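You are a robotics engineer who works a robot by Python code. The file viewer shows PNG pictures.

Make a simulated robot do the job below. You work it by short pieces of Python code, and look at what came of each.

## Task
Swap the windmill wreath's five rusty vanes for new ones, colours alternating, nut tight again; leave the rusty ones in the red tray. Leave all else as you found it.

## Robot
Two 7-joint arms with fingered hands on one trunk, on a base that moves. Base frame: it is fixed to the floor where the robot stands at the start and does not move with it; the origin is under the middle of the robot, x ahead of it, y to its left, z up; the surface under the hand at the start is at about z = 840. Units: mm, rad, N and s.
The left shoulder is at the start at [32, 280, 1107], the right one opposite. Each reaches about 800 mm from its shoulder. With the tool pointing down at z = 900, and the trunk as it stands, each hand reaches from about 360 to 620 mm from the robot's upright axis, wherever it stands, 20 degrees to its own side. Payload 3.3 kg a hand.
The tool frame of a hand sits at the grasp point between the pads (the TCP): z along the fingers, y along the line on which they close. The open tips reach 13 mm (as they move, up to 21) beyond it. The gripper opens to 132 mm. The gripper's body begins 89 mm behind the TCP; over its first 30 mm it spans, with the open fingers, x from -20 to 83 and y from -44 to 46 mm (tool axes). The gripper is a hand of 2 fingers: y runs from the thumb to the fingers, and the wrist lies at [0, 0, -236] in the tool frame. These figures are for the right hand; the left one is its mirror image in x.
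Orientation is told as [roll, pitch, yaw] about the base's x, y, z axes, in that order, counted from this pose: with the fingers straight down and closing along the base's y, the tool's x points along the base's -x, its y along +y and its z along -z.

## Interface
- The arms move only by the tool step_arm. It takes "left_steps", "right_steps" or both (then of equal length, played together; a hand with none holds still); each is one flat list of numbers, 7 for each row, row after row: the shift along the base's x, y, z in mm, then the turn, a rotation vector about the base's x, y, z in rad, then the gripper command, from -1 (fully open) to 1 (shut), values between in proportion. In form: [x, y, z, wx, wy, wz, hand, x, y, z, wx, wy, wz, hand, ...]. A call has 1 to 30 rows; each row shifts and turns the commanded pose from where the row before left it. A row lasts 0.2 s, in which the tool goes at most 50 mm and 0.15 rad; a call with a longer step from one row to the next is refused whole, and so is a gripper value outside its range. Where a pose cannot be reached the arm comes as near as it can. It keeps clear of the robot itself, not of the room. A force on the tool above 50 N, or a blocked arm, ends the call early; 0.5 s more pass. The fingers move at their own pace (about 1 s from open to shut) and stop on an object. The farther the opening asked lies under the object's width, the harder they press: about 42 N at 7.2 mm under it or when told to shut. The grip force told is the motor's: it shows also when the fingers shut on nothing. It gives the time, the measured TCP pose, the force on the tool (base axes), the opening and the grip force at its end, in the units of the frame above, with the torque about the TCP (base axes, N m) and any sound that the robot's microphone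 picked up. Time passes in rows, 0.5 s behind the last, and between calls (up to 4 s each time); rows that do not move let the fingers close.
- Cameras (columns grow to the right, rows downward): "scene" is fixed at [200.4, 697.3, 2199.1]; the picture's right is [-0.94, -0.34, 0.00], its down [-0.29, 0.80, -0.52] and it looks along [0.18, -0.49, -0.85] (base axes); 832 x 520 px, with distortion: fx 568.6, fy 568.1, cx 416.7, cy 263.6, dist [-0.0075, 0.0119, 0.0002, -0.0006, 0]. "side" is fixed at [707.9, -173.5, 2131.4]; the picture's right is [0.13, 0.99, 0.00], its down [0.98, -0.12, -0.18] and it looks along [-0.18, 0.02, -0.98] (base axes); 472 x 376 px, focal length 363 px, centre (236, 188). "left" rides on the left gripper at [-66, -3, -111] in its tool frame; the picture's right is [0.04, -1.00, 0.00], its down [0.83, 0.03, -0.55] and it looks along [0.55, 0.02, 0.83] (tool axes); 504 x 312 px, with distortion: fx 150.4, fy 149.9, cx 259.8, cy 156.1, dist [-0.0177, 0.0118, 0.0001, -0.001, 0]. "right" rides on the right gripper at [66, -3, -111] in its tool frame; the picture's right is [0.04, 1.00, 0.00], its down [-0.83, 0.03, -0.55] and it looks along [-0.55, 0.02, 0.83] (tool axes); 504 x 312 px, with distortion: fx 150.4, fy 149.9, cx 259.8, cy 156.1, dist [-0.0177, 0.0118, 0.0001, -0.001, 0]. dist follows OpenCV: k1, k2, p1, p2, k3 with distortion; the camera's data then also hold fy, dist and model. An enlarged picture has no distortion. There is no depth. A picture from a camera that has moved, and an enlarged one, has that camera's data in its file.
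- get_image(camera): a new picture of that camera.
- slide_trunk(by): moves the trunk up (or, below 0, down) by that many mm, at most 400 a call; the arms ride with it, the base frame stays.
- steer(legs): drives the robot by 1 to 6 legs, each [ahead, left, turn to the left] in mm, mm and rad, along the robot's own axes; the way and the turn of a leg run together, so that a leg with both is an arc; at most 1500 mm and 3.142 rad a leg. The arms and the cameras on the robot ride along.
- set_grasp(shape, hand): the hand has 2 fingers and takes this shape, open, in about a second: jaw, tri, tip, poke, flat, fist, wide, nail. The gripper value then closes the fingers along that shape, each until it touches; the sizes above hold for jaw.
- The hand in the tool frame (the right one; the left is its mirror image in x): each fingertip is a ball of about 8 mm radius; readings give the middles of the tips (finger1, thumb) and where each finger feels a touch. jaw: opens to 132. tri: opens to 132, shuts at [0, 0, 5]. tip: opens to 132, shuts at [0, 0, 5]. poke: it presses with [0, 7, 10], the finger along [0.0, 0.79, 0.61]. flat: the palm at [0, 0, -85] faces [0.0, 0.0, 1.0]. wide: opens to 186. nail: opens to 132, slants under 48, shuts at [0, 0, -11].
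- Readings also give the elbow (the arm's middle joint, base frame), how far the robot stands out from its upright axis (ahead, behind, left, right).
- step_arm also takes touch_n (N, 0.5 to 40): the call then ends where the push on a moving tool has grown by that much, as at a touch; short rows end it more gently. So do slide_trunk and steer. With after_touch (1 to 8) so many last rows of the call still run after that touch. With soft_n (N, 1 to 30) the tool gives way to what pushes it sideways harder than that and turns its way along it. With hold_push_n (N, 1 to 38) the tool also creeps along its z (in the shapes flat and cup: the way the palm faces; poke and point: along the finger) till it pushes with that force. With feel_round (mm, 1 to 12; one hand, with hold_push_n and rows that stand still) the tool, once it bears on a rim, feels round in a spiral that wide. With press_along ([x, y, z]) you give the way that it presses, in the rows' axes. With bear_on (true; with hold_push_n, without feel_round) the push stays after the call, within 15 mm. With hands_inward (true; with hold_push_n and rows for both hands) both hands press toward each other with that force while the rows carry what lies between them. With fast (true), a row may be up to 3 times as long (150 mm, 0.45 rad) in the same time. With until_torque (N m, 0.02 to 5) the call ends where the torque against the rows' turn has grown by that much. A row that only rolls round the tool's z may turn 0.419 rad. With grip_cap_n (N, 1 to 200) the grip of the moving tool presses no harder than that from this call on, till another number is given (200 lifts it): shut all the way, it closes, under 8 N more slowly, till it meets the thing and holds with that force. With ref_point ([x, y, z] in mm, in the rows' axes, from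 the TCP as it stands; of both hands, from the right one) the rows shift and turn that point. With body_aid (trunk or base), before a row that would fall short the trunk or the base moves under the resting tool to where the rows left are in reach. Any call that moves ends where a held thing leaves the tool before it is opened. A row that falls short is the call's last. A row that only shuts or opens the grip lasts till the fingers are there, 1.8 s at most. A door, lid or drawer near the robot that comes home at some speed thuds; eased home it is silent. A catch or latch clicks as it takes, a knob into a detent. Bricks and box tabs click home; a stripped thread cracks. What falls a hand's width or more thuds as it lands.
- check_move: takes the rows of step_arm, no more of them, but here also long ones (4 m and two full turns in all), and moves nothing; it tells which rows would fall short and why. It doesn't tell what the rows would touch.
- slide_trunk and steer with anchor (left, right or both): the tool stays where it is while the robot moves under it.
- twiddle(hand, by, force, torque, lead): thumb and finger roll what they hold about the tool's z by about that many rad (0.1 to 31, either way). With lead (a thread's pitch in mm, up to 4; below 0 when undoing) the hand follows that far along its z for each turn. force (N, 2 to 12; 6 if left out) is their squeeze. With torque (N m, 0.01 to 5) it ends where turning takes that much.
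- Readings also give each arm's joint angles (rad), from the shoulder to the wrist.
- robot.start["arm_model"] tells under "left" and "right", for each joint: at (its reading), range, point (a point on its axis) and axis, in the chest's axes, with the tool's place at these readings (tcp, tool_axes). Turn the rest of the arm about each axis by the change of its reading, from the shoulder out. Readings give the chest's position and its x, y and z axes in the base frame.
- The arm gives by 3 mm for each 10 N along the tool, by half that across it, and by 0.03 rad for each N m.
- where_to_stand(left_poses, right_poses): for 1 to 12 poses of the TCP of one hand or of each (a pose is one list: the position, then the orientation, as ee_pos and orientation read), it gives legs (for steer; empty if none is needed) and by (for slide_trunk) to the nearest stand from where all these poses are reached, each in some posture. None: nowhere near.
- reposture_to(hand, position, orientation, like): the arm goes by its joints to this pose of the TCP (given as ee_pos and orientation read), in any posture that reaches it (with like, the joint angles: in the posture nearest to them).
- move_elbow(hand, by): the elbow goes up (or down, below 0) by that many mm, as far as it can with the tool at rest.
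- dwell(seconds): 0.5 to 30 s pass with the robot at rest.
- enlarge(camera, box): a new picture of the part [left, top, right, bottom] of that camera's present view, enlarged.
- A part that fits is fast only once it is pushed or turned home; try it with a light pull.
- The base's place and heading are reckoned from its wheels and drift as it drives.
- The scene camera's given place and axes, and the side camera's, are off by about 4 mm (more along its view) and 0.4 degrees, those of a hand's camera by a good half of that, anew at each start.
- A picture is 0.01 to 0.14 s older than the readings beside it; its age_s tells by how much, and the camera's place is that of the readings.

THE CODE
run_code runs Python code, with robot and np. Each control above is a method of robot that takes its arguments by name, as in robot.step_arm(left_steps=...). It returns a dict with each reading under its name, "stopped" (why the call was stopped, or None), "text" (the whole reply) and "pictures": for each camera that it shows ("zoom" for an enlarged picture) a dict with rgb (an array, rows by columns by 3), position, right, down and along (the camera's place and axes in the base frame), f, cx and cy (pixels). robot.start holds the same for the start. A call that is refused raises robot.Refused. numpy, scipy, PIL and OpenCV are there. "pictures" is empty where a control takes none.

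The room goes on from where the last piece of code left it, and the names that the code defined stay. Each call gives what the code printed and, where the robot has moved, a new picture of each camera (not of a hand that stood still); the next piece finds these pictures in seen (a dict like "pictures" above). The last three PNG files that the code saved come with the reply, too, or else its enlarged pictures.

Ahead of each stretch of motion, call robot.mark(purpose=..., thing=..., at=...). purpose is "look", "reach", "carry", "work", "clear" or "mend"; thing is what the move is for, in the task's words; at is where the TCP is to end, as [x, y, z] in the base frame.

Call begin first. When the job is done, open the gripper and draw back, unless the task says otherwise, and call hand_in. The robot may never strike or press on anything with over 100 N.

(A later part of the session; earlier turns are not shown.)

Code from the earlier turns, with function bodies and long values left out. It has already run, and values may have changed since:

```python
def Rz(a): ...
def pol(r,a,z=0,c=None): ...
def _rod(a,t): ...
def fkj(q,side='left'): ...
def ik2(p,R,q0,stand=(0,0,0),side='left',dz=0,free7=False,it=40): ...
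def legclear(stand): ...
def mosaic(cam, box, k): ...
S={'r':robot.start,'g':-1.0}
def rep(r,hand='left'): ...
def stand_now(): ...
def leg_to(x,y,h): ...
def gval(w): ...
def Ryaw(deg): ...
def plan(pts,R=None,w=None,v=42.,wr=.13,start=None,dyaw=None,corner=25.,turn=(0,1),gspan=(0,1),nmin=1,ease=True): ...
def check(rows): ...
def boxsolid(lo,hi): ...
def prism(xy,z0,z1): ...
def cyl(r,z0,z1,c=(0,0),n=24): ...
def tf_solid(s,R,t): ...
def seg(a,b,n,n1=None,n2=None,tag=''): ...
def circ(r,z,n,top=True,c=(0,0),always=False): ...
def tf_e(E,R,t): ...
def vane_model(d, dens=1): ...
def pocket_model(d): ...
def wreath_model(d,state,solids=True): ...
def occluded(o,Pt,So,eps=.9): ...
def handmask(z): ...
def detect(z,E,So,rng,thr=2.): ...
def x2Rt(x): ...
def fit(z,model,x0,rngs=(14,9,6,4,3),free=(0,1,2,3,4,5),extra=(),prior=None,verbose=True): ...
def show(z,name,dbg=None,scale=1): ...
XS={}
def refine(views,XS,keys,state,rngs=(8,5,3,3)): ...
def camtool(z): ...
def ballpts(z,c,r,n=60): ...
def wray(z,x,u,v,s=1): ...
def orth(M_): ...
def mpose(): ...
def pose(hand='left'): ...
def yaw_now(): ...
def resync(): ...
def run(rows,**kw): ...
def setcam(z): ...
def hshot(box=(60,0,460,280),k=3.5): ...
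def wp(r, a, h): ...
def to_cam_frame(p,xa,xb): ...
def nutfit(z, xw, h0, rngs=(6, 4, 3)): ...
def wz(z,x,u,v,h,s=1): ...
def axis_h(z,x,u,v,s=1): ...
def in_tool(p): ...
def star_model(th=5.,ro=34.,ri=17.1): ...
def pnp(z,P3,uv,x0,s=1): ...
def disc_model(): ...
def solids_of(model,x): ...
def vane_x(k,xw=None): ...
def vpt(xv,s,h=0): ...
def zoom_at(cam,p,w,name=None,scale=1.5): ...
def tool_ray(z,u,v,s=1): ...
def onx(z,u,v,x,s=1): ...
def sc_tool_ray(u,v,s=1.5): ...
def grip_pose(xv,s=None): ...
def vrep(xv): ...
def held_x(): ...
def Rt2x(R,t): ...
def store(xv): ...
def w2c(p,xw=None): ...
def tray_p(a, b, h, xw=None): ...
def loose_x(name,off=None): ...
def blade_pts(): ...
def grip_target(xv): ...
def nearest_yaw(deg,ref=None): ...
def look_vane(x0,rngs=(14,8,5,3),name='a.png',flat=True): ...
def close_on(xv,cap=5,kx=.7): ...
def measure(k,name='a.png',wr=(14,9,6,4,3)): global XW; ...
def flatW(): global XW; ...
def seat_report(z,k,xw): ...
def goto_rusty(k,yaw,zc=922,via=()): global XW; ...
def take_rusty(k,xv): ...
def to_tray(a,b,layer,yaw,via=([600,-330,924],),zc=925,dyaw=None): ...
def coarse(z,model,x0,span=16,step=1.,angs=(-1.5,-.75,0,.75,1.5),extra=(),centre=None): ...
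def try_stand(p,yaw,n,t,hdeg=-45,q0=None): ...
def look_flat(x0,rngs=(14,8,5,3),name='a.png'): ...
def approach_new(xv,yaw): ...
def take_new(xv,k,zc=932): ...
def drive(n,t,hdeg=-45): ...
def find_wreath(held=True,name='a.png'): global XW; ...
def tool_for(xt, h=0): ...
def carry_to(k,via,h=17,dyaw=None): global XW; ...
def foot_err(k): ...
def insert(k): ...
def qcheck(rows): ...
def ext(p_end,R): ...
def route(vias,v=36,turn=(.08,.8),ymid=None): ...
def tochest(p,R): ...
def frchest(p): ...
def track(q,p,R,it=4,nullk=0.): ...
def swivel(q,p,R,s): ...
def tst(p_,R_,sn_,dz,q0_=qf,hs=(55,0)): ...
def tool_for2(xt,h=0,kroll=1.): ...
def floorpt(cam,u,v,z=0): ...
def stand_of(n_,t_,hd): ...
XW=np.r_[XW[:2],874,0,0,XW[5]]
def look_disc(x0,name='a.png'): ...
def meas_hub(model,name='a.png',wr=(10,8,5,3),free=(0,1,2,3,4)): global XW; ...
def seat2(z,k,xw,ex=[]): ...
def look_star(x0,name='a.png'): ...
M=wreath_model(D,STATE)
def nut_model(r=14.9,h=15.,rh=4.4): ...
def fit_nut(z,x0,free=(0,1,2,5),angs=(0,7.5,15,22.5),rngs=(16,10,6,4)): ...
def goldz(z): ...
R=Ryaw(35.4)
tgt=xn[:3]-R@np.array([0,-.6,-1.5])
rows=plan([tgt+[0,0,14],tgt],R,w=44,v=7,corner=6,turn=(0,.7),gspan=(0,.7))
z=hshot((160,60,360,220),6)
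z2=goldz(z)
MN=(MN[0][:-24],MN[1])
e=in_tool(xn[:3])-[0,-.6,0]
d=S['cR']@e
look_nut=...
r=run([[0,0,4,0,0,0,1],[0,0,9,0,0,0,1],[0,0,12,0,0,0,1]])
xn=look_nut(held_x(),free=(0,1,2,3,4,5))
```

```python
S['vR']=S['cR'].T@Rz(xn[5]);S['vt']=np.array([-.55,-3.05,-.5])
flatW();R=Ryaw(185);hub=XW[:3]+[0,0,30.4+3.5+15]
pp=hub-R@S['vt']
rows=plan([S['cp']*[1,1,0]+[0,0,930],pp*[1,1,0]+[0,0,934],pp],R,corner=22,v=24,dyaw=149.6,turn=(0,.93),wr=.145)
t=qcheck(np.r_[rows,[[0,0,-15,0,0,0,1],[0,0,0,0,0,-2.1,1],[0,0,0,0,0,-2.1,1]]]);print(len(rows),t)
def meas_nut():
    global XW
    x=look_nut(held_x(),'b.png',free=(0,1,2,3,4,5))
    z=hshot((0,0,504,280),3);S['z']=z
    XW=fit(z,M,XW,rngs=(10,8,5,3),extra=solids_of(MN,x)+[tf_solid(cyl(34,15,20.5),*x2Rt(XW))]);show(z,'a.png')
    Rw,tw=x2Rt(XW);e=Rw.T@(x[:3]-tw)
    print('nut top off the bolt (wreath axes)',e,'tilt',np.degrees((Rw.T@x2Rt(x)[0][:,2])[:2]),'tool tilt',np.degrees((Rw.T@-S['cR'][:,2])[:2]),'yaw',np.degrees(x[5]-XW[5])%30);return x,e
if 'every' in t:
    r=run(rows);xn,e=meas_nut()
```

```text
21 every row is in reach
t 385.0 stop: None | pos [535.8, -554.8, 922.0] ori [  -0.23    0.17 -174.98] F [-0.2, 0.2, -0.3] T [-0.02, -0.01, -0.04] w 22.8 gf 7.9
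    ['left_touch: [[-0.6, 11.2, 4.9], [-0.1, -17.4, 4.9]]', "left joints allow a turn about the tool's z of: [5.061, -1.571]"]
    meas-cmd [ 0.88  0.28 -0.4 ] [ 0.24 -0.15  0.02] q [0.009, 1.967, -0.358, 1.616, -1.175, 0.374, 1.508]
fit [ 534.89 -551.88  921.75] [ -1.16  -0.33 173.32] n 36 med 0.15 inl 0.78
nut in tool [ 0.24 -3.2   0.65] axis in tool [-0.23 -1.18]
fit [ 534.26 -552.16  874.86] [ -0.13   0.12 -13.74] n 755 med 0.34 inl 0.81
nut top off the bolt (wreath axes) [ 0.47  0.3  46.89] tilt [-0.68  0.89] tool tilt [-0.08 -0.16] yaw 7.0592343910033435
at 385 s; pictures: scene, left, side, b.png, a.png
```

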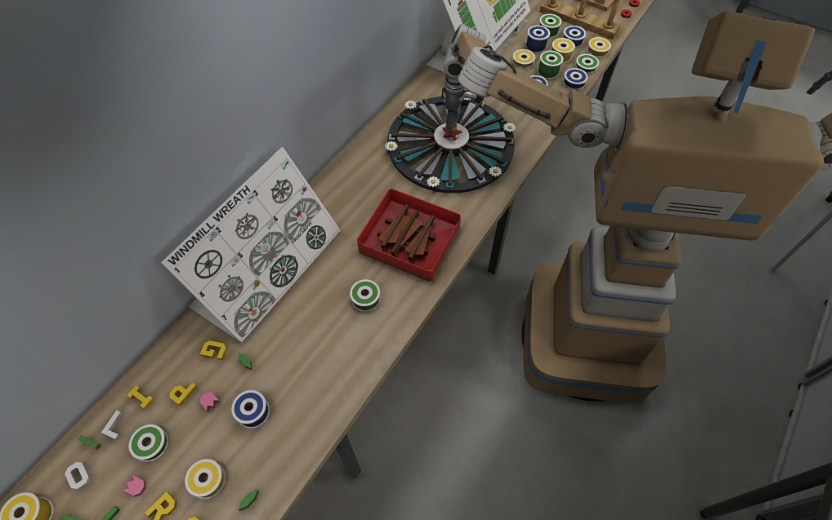

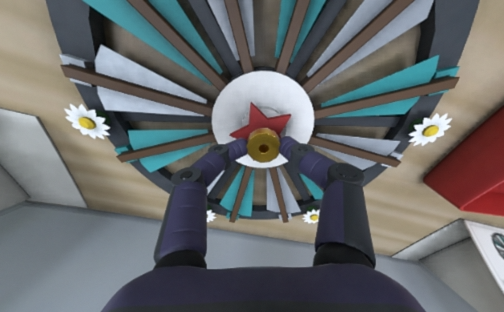

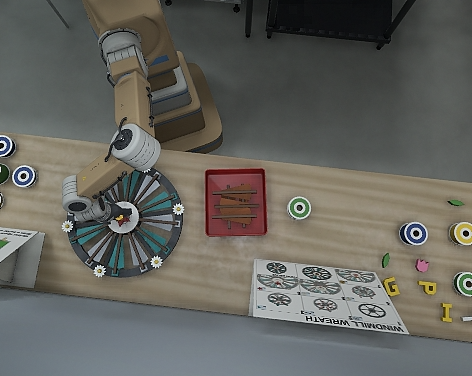

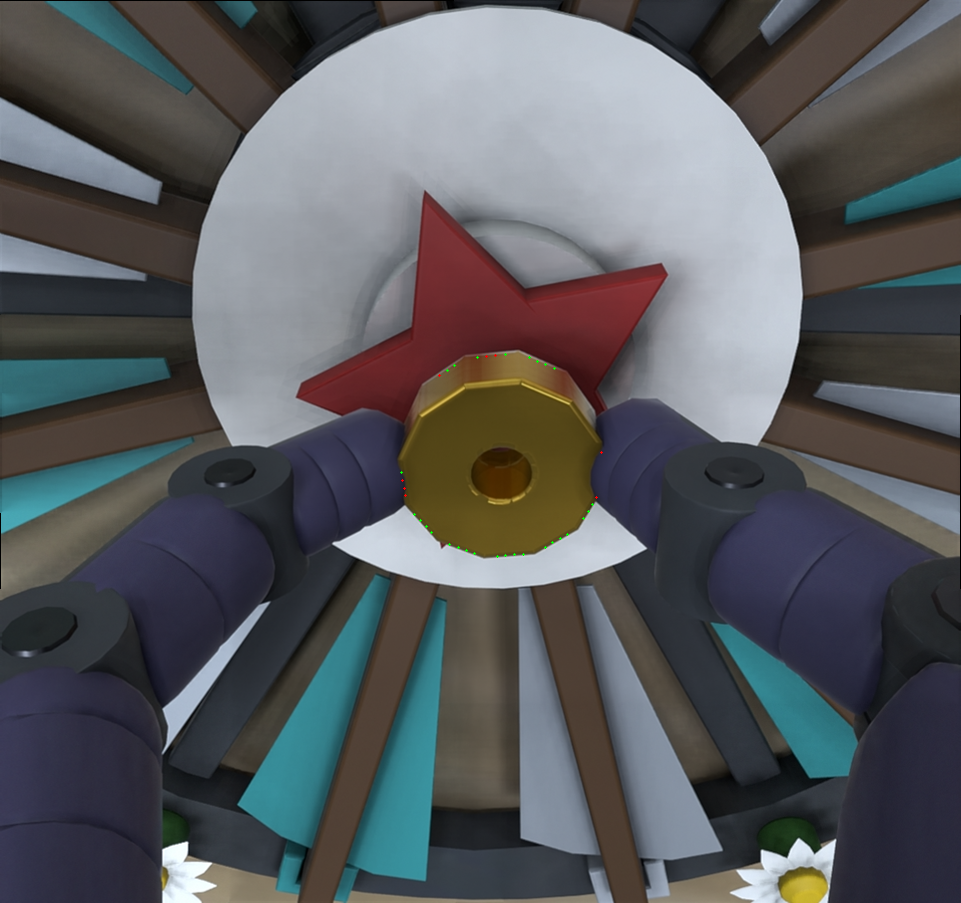

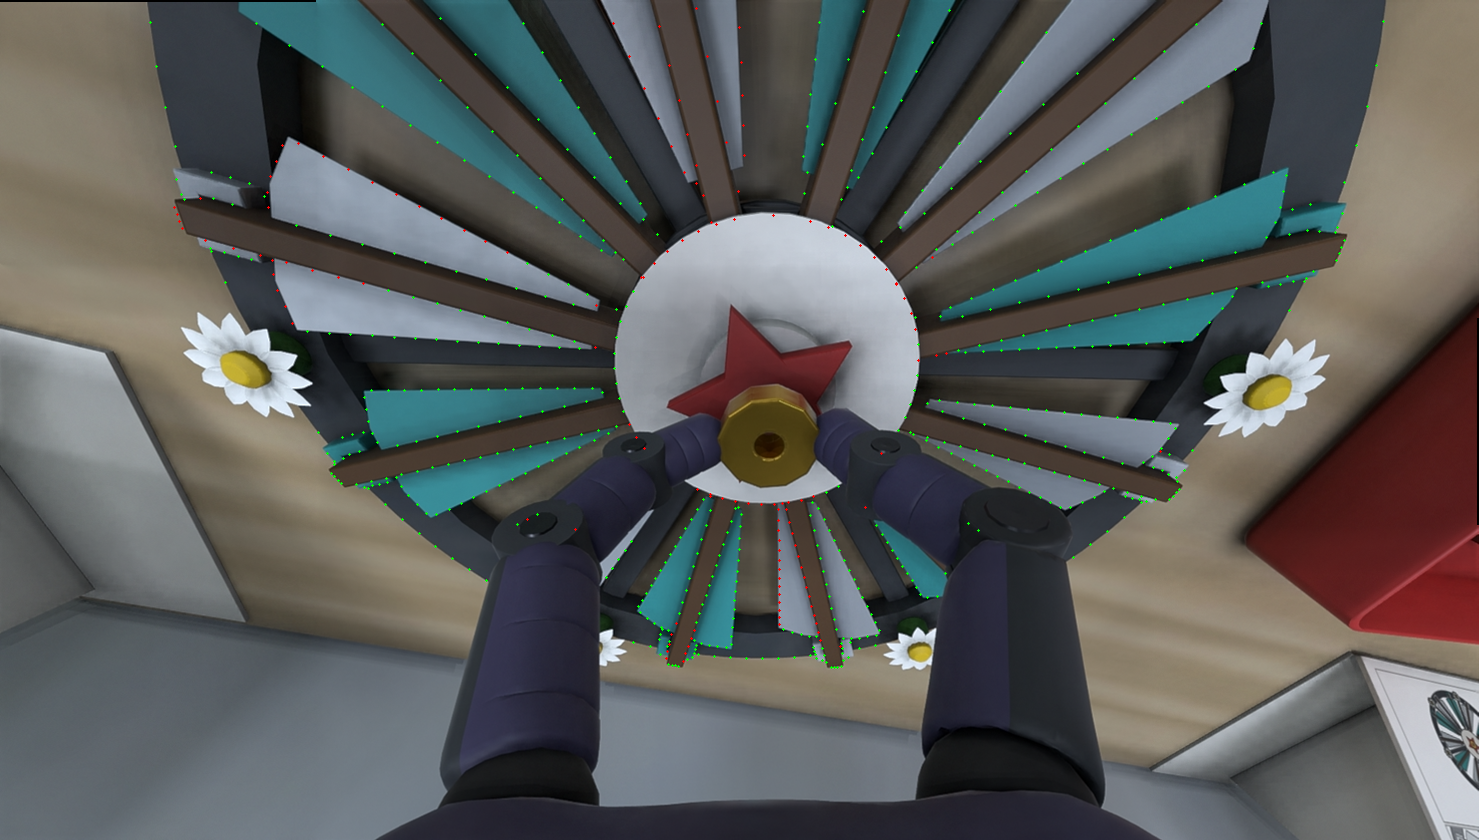

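```python
S['vR']=S['cR'].T@Rz(xn[5]);S['vt']=np.array([-.55,-3.05,-.5])
robot.mark(purpose='carry',thing='nut',at=(S['cp']-[0,0,8]).tolist())
r=run([[0,0,-2,0,0,0,1]]*6,touch_n=2.5);print(r['left_fingertips']);xn,e=meas_nut()
```

```text
t 386.7 stop: stopped in row 6 (left hand): the force on the tool changed by as much as was asked; the commanded pose now lies on the row's line, as far along as the tool got | pos [535.4, -554.2, 913.4] ori [  -0.23    0.17 -174.98] F [0.5, 0.1, -0.3] T [0.0, 0.01, 0.02] w 22.7 gf 8.2
    ['left_touch: [[-0.2, 10.6, 5.2], [0.1, -16.8, 5.1]]', "left joints allow a turn about the tool's z of: [5.061, -1.571]", "stopped in row 6 (left hand): the force on the tool changed by as much as was asked; the commanded pose now lies on the row's line, as far along as the tool got"]
[[-0.3, 16.4, 5.5], [0.1, -23.8, 6.0]]
fit [ 535.36 -550.84  913.39] [ -2.51   0.76 172.88] n 36 med 0.25 inl 0.86
nut in tool [ 0.25 -3.35  0.02] axis in tool [ 1.15 -2.66]
fit [ 534.57 -551.1   874.23] [  0.08  -0.06 -13.71] n 751 med 0.35 inl 0.81
nut top off the bolt (wreath axes) [ 0.73  0.5  39.17] tilt [0.19 2.7 ] tool tilt [-0.05 -0.18] yaw 6.590568187085495
at 387 s; pictures: scene, left, side, b.png, a.png
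```

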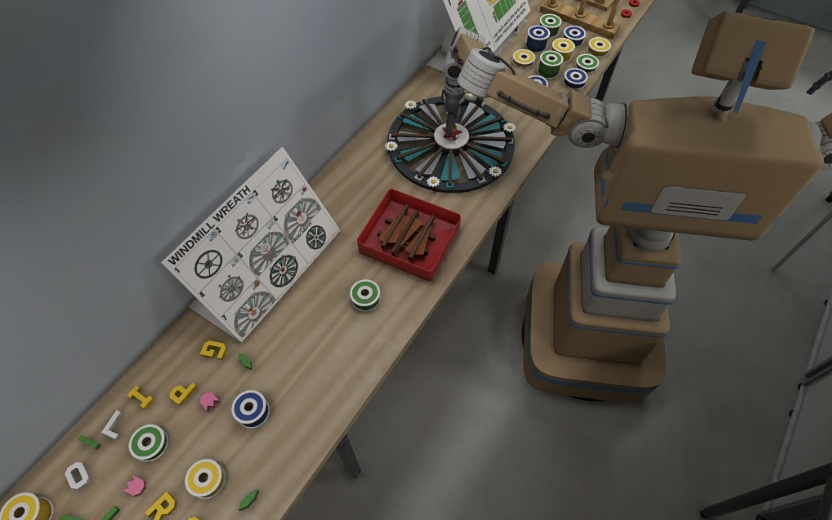

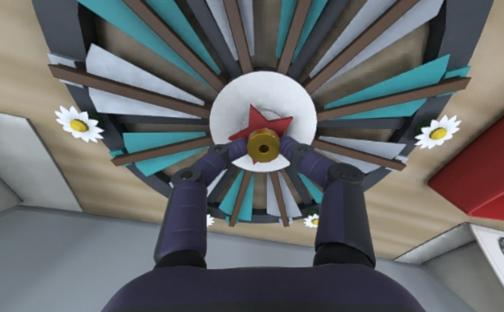

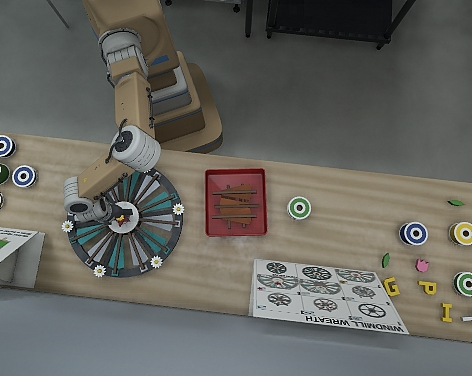

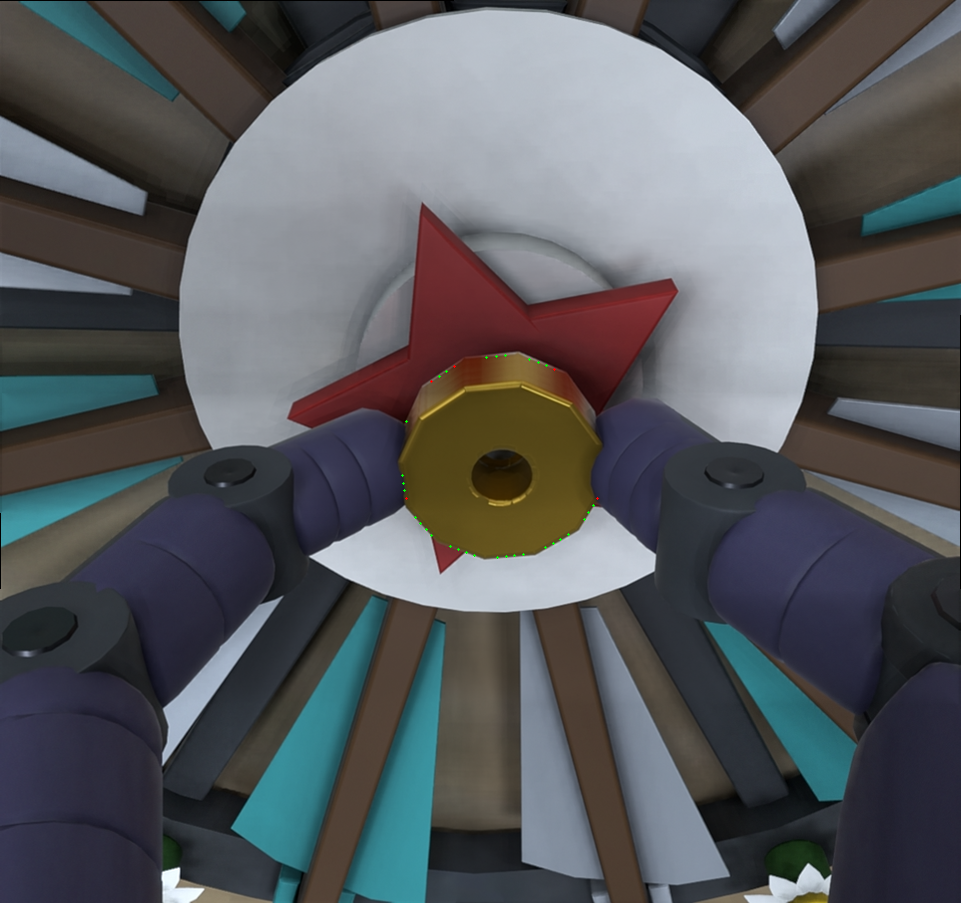

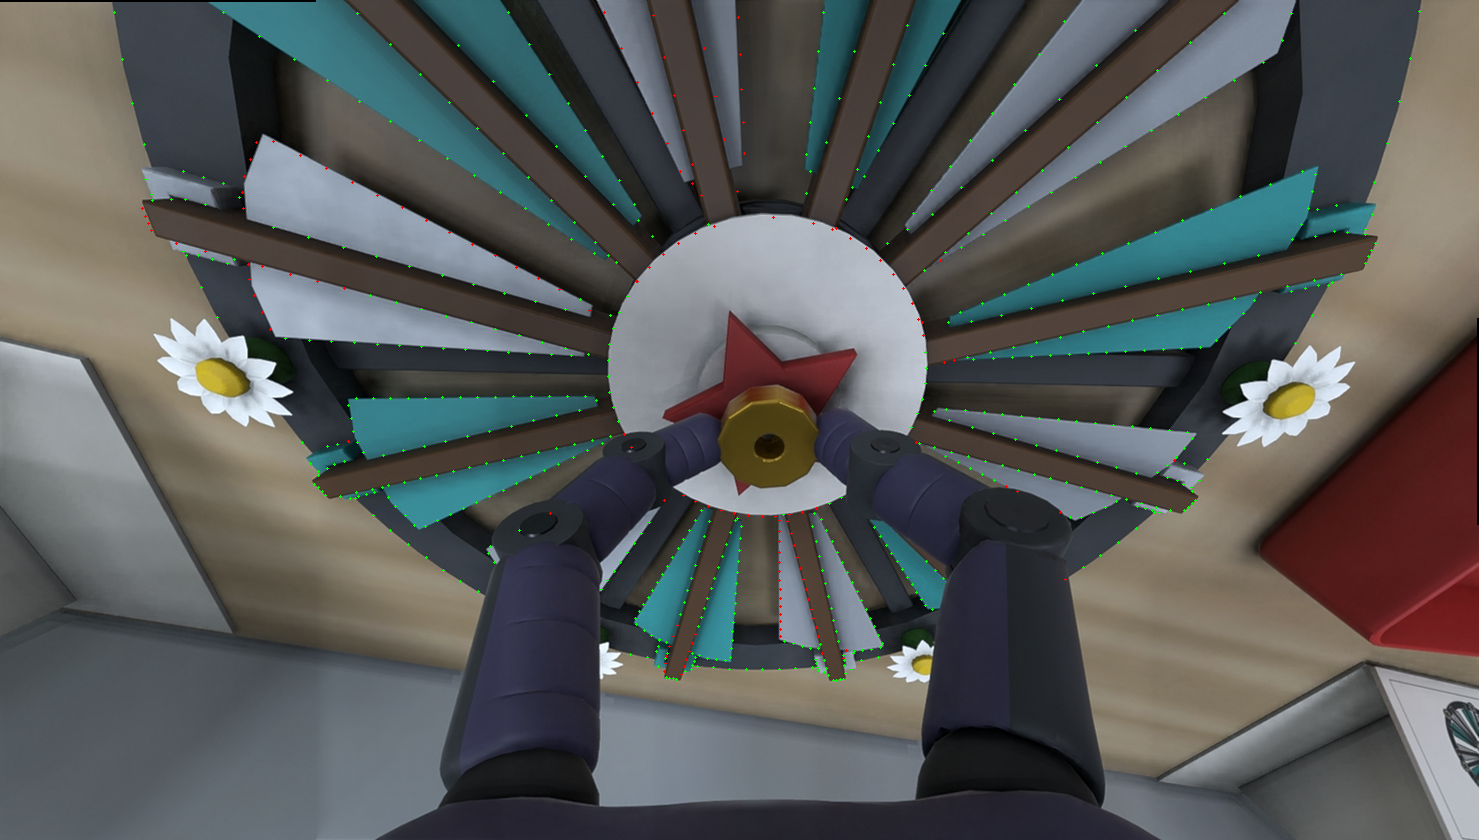

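```python
robot.mark(purpose='work',thing='nut',at=(S['cp']-[0,0,5]).tolist())
rp=S['cR']@np.array([-.4,-3.2,0]);z0=S['cp'][2]
rows=[[0,0,0,0,0,-.08,1]]+[[0,0,0,0,0,-.148,1]]*26+[[0,0,0,0,0,-.07,1]]
r=run(rows,hold_push_n=3,ref_point=[float(v) for v in rp],until_torque=.15);print(r['left_fingertips'],r['left_joint angles'],r['text'][:0]);xn,e=meas_nut()
```

```text
t 392.7 stop: None | pos [536.5, -549.1, 911.4] ori [ -0.06  -0.06 -44.  ] F [1.9, -0.1, 2.6] T [0.02, -0.06, 0.03] w 21.4 gf 7.7
    ['left_touch: [[0.1, 11.4, 5.8], [0.0, -16.9, 5.3]]', "left joints allow a turn about the tool's z of: [1.047, -5.585]"]
[[-1.0, 15.4, 6.1], [0.1, -23.8, 6.0]] [-0.344, 2.353, -0.73, 1.73, -0.297, 0.564, -2.133] 
fit [ 534.75 -550.93  911.34] [ -0.76   1.92 -51.71] n 36 med 0.32 inl 0.83
nut in tool [-0.01 -2.53  0.07] axis in tool [-0.91  1.83]
fit [ 535.09 -551.65  873.28] [  0.07   0.07 -13.64] n 799 med 0.29 inl 0.77
nut top off the bolt (wreath axes) [-0.56  0.65 38.06] tilt [1.6  1.24] tool tilt [-0.11  0.13] yaw 21.933594043622172
at 393 s; pictures: scene, left, side, b.png, a.png
```

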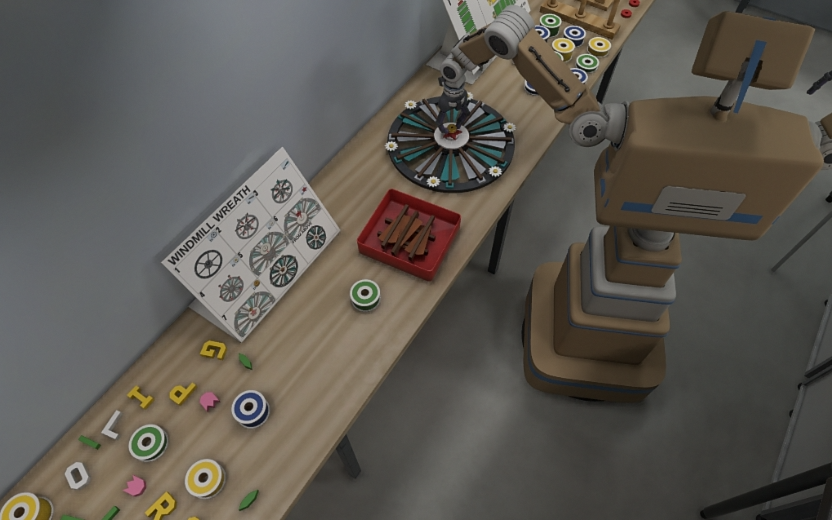

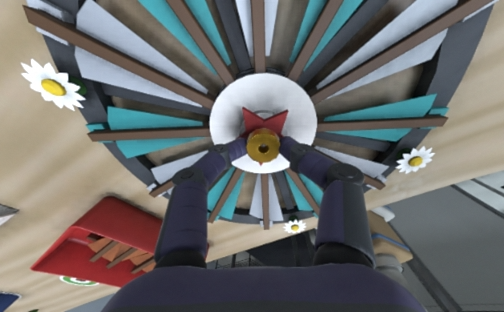

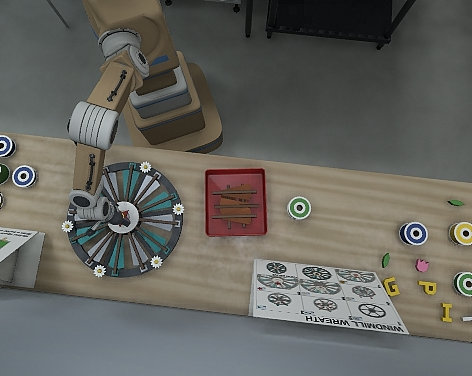

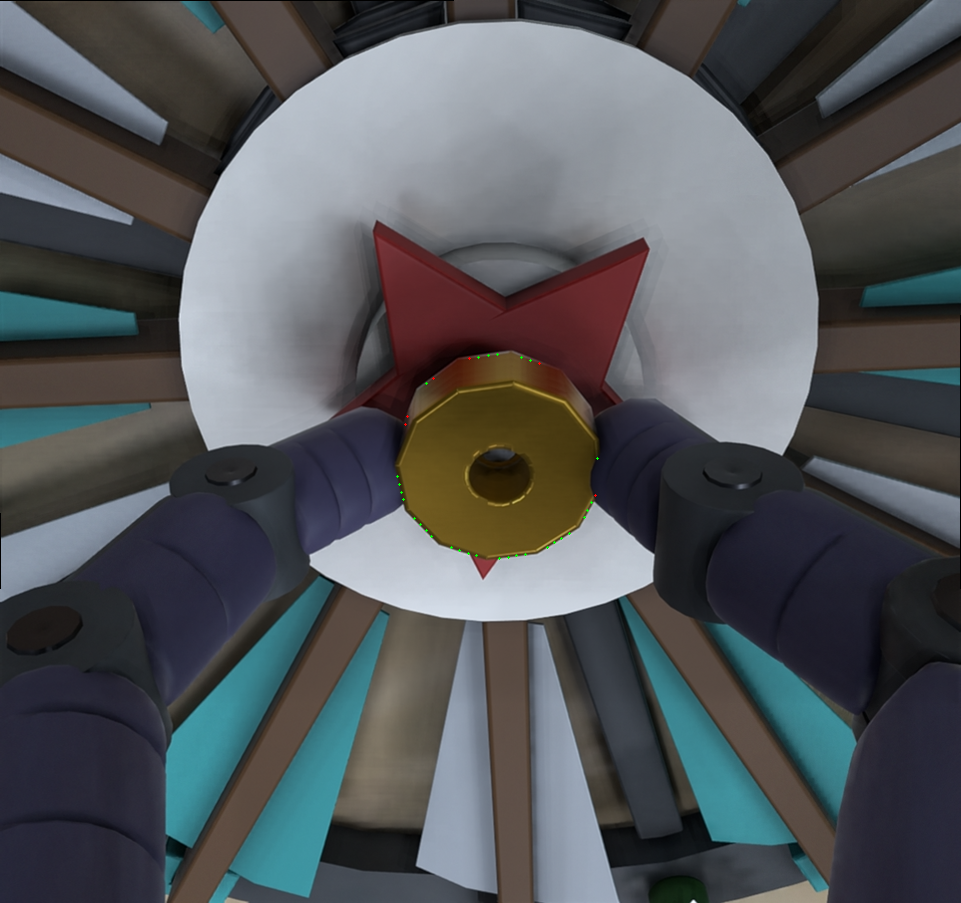

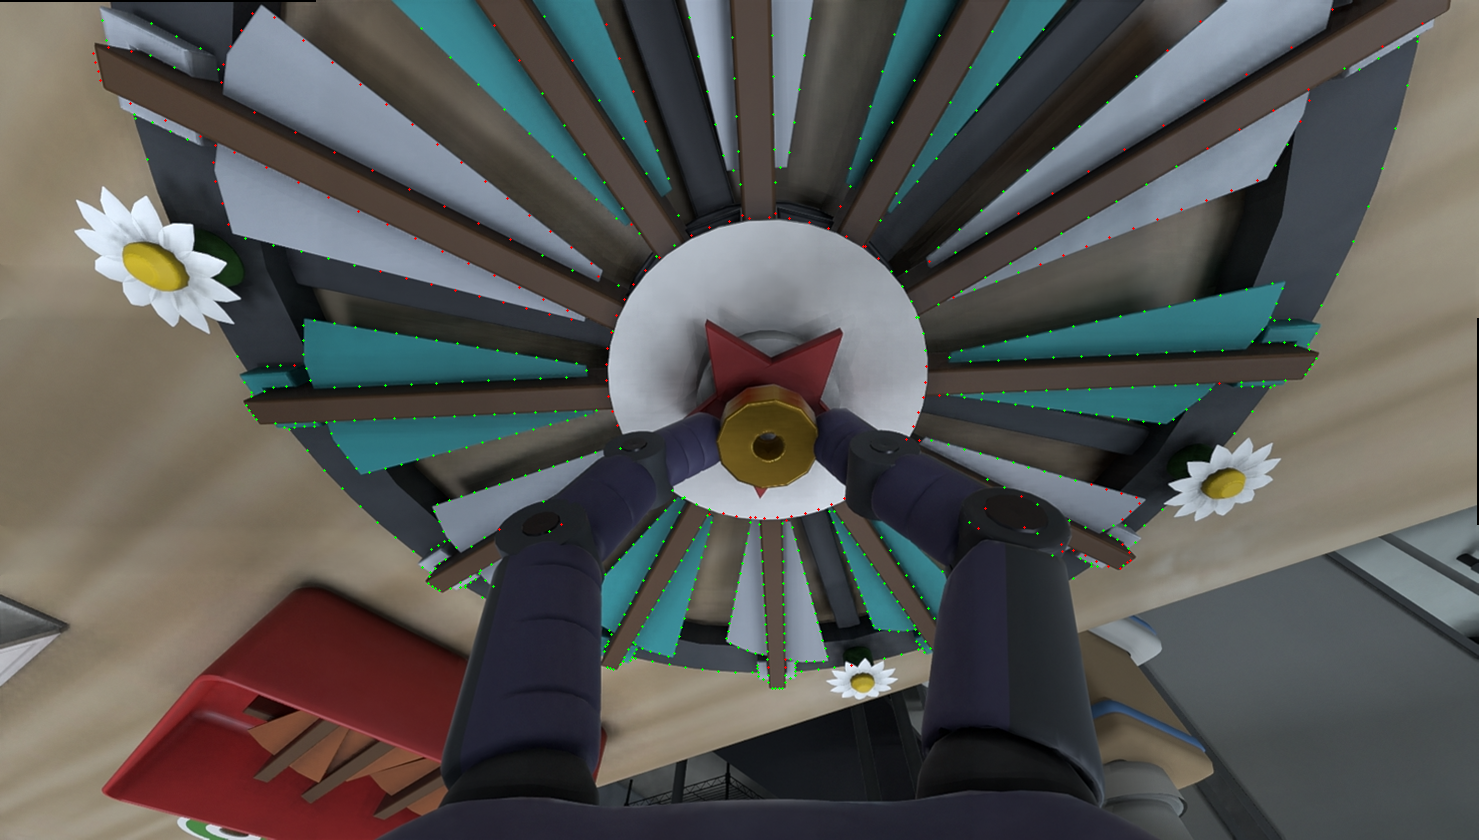

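```python
PITCH=1.25
def stroke(back,fwd,shift=(0,0,0),tq=.12,cap=8):
    n=int(np.ceil(back/.41))+1;w=np.ones(n);w[0]=w[-1]=.5;w/=w.sum();g=gval(37)
    rows=[[0,0,0,0,0,0,g]]
    if np.linalg.norm(shift)>0: rows+=[list(shift)+[0,0,.1,g]];back-=.1
    rows+=[[0,0,0,0,0,back*k,g] for k in w]+[[0,0,0,0,0,0,1]]
    r=run(rows,grip_cap_n=cap)
    if r['stopped']: return r
    n=int(np.ceil(fwd/.36))+1;w=np.ones(n);w[0]=w[-1]=.5;w/=w.sum()
    return run([[0,0,-PITCH*fwd*k/2/np.pi,0,0,-fwd*k,1] for k in w],until_torque=tq)
try: print(qcheck(np.array([[0,0,-.07,0,0,.36,1]])))
except Exception as ex_: print('refused',ex_)
sh=S['cR']@np.array([-.4,-2.5+.6,-2.0])
print(sh)
```

```text
every row is in reach
[-1.03 -1.64  2.  ]
at 393 s; pictures: scene, side
```

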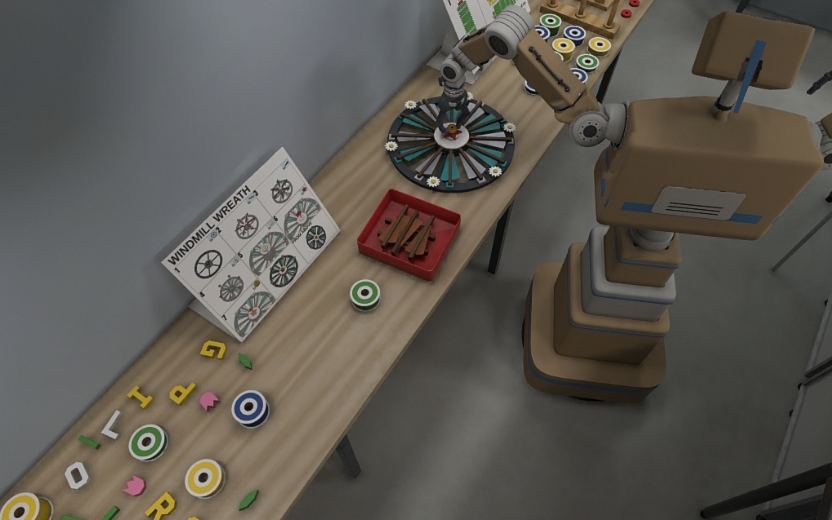

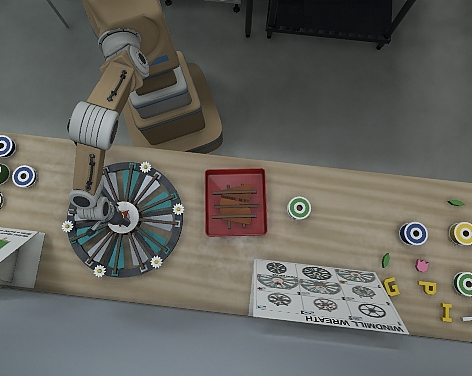

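```python
def unwind(back,shift=(0,0,0)):
    g=gval(37);rows=[[0,0,0,0,0,0,g]]
    if np.linalg.norm(shift)>0: rows+=[list(shift)+[0,0,.12,g]];back-=.12
    n=int(np.ceil(back/.40))+1;w=np.ones(n);w[0]=w[-1]=.5;w/=w.sum()
    return run(rows+[[0,0,0,0,0,back*k,g] for k in w])
def wind(fwd,tq=.12,cap=8,step=.36,shift=(0,0,0)):
    n=int(np.ceil(fwd/step))+1;w=np.ones(n);w[0]=w[-1]=.5;w/=w.sum()
    pre=[list(shift)+[0,0,0,S['g']]] if np.linalg.norm(shift)>0 else []
    return run(pre+[[0,0,0,0,0,0,1]]+[[0,0,-PITCH*fwd*k/2/np.pi,0,0,-fwd*k,1] for k in w],until_torque=tq,grip_cap_n=cap)
def nut_state(hguess):
    # nut's height on the bolt: its axis is the bolt's, so only height and angle are free
    global XW
    z=hshot((0,0,504,280),3);S['z']=z
    XW=fit(z,M,XW,rngs=(10,8,5,3),extra=[tf_solid(cyl(34,15,20.5),*x2Rt(XW)),tf_solid(cyl(15,20,hguess),*x2Rt(XW))],verbose=False);show(z,'a.png')
    zn=hshot((180,70,340,220),6);z2=goldz(zn);Rw,tw=x2Rt(XW);best=None
    for a0 in np.radians([0,10,20]):
        x=fit(z2,MN,np.r_[tw+Rw@[0,0,hguess],XW[3:5],a0],rngs=(14,10,6,4),free=(0,1,2,5),verbose=False);sc=np.mean(np.minimum(np.abs(z2['dbg'][1]),2))
        if best is None or sc<best[0]: best=(sc,x,z2['dbg'])
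    x=best[1];show(zn,'b.png',[best[2]])
    c=np.array(zn['position']);d=Rw.T@(x[:3]-c);c=Rw.T@(c-tw);s=-(c[:2]@d[:2])/(d[:2]@d[:2]);P=c+s*d
    b=in_tool(tw+Rw@[0,0,P[2]])
    print('nut top height',P[2].round(2),'(free fit',(Rw.T@(x[:3]-tw)),') | in tool',b,'| flats off the fingers',round((np.degrees(x[5])-np.degrees(np.arctan2(-S['cR'][1,0],-S['cR'][0,0])))%30-15,1),'| wreath yaw',np.degrees(XW[5]).round(2),'at',XW[:2],'score',best[0].round(2))
    return P[2],b
r=unwind(np.radians(217.3),(-1.3,-2.2,2.));h,b=nut_state(38.6)
```

```text
t 396.7 stop: None | pos [535.6, -550.6, 911.9] ori [ -0.17  -0.17 173.26] F [-0.2, 0.8, 1.3] T [0.04, -0.04, 0.01] w 36.1 gf 0.1
    ["left joints allow a turn about the tool's z of: [4.887, -1.745]"]
    meas-cmd [ 0.4  0.7 -1.5] [ 0.13  0.1  -0.03] q [0.033, 1.932, -0.375, 1.611, -1.189, 0.349, 1.286]
nut top height 39.41 (free fit [ 0.59  0.02 38.43] ) | in tool [-0.1   0.21 -1.23] | flats off the fingers -1.3 | wreath yaw -13.65 at [ 535.22 -551.52] score 0.51
at 397 s; pictures: scene, left, side, a.png, b.png
```

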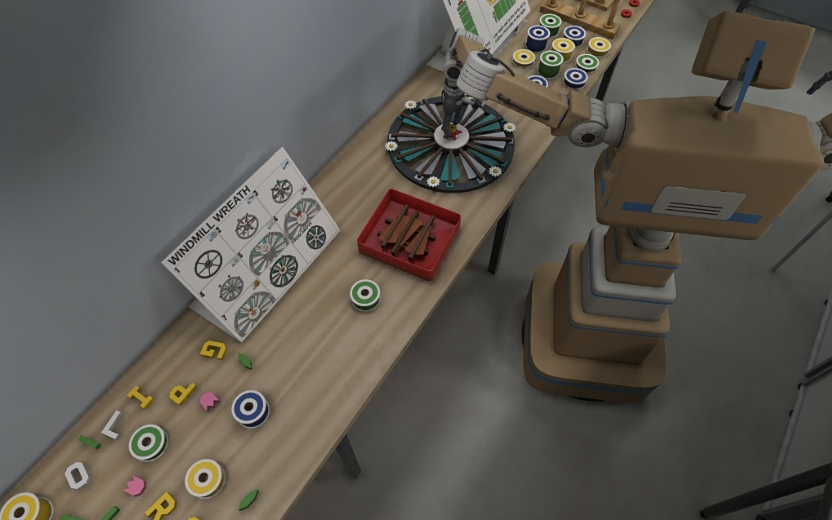

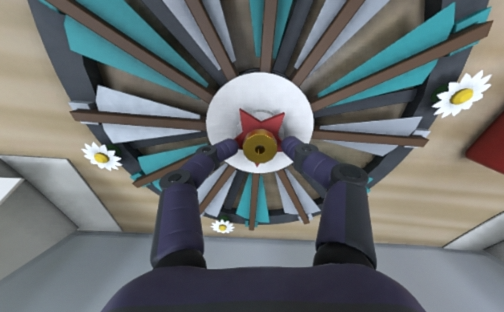

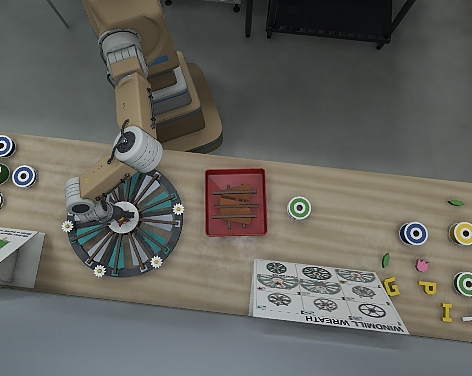

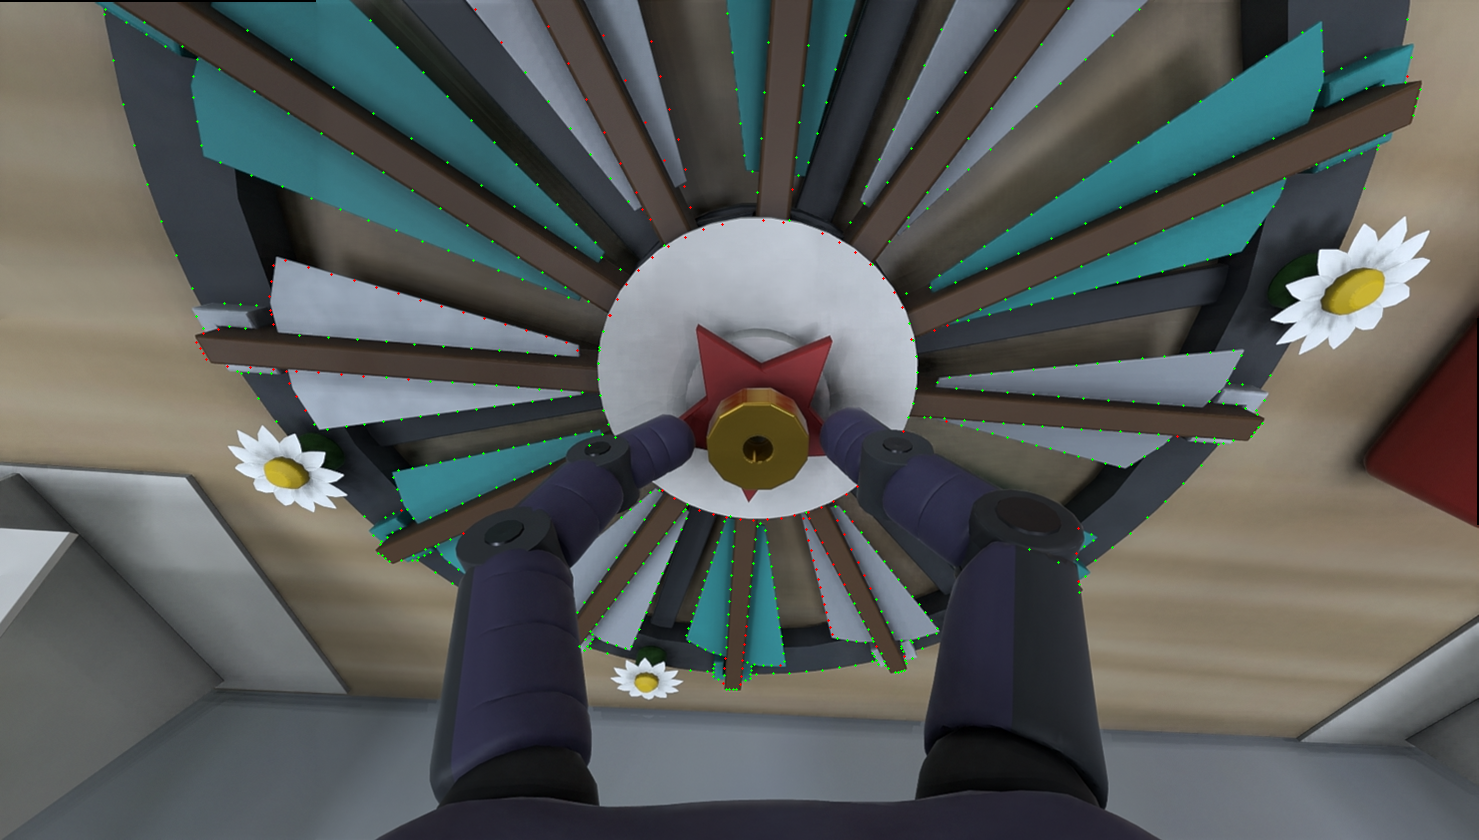

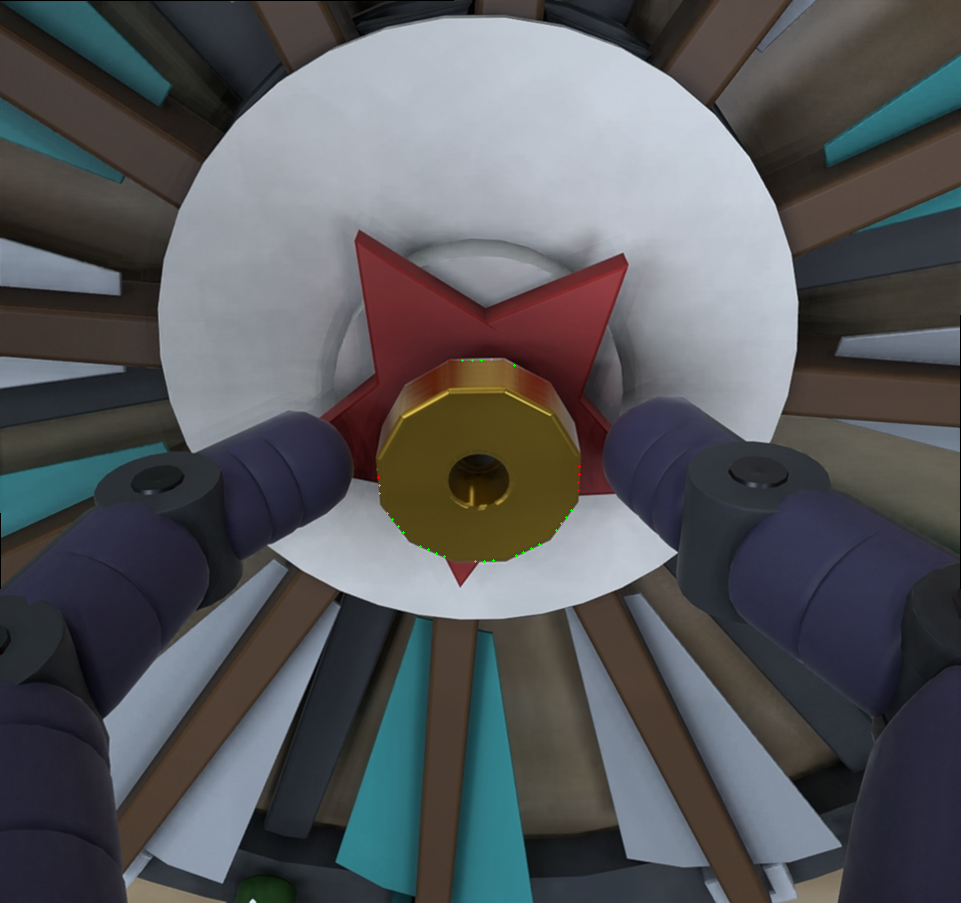

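```python
r=wind(np.pi,shift=(0,0,2.));print(r['left_fingertips']);h,b=nut_state(38)
if not r['stopped'] and np.abs(b[:2]).max()<1.5:
    r=unwind(np.radians(210))
    r=wind(np.radians(210));print(r['left_fingertips']);h,b=nut_state(37.3)
print(nutfit(zoom_at('scene',np.r_[XW[:2],905],40,'c.png'),XS['scene'],37.5))
```

```text
t 400.5 stop: None | pos [535.1, -551.4, 914.3] ori [-0.11  0.29 -6.65] F [-0.9, -0.6, -1.1] T [-0.02, 0.0, 0.01] w 23.2 gf 8.7
    ['left_touch: [[-1.1, 13.0, 4.7], [0.8, -15.8, 5.1]]', "left joints allow a turn about the tool's z of: [1.745, -4.887]"]
    meas-cmd [-0.1  -0.1  -0.48] [-0.02  0.35  0.06] q [-0.265, 2.283, -0.654, 1.716, -0.48, 0.553, -1.559]
[[0.0, 18.5, 5.1], [0.6, -20.8, 5.3]]
nut top height 38.9 (free fit [-0.97  0.08 37.29] ) | in tool [-0.1  -0.49  1.15] | flats off the fingers -1.6 | wreath yaw -13.68 at [ 535.44 -551.71] score 0.55
t 404.7 stop: None | pos [535.5, -551.8, 914.3] ori [  -0.4     0.06 -156.76] F [-0.3, 0.2, 0.0] T [0.0, 0.01, 0.0] w 36.5 gf 0.1
    ["left joints allow a turn about the tool's z of: [5.411, -1.222]"]
    meas-cmd [ 0.3  -0.5  -0.48] [ 0.36  0.03 -0.06] q [0.038, 1.927, -0.354, 1.604, -1.22, 0.344, 1.799]
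t 407.9 stop: None | pos [534.5, -550.3, 914.1] ori [-0.11  0.11 -6.7 ] F [2.4, -1.1, 0.6] T [-0.01, -0.03, 0.04] w 23.8 gf 7.7
    ['left_touch: [[1.0, 12.9, 4.8], [-0.9, -15.1, 4.0]]', "left joints allow a turn about the tool's z of: [1.745, -4.887]"]
    meas-cmd [-0.7   1.    0.05] [-0.04  0.18 -0.  ] q [-0.29, 2.314, -0.682, 1.726, -0.414, 0.557, -1.527]
[[0.1, 18.3, 5.1], [-0.1, -21.3, 4.2]]
nut top height 38.25 (free fit [-0.63 -0.   37.2 ] ) | in tool [ 0.01 -0.53  0.76] | flats off the fingers -14.4 | wreath yaw -13.86 at [ 535.22 -551.82] score 0.63
(np.float64(38.32903034308811), np.float64(7.794683456408001), np.float64(0.6330355466135821))
at 408 s; pictures: scene, left, side, a.png, b.png, c.png
```

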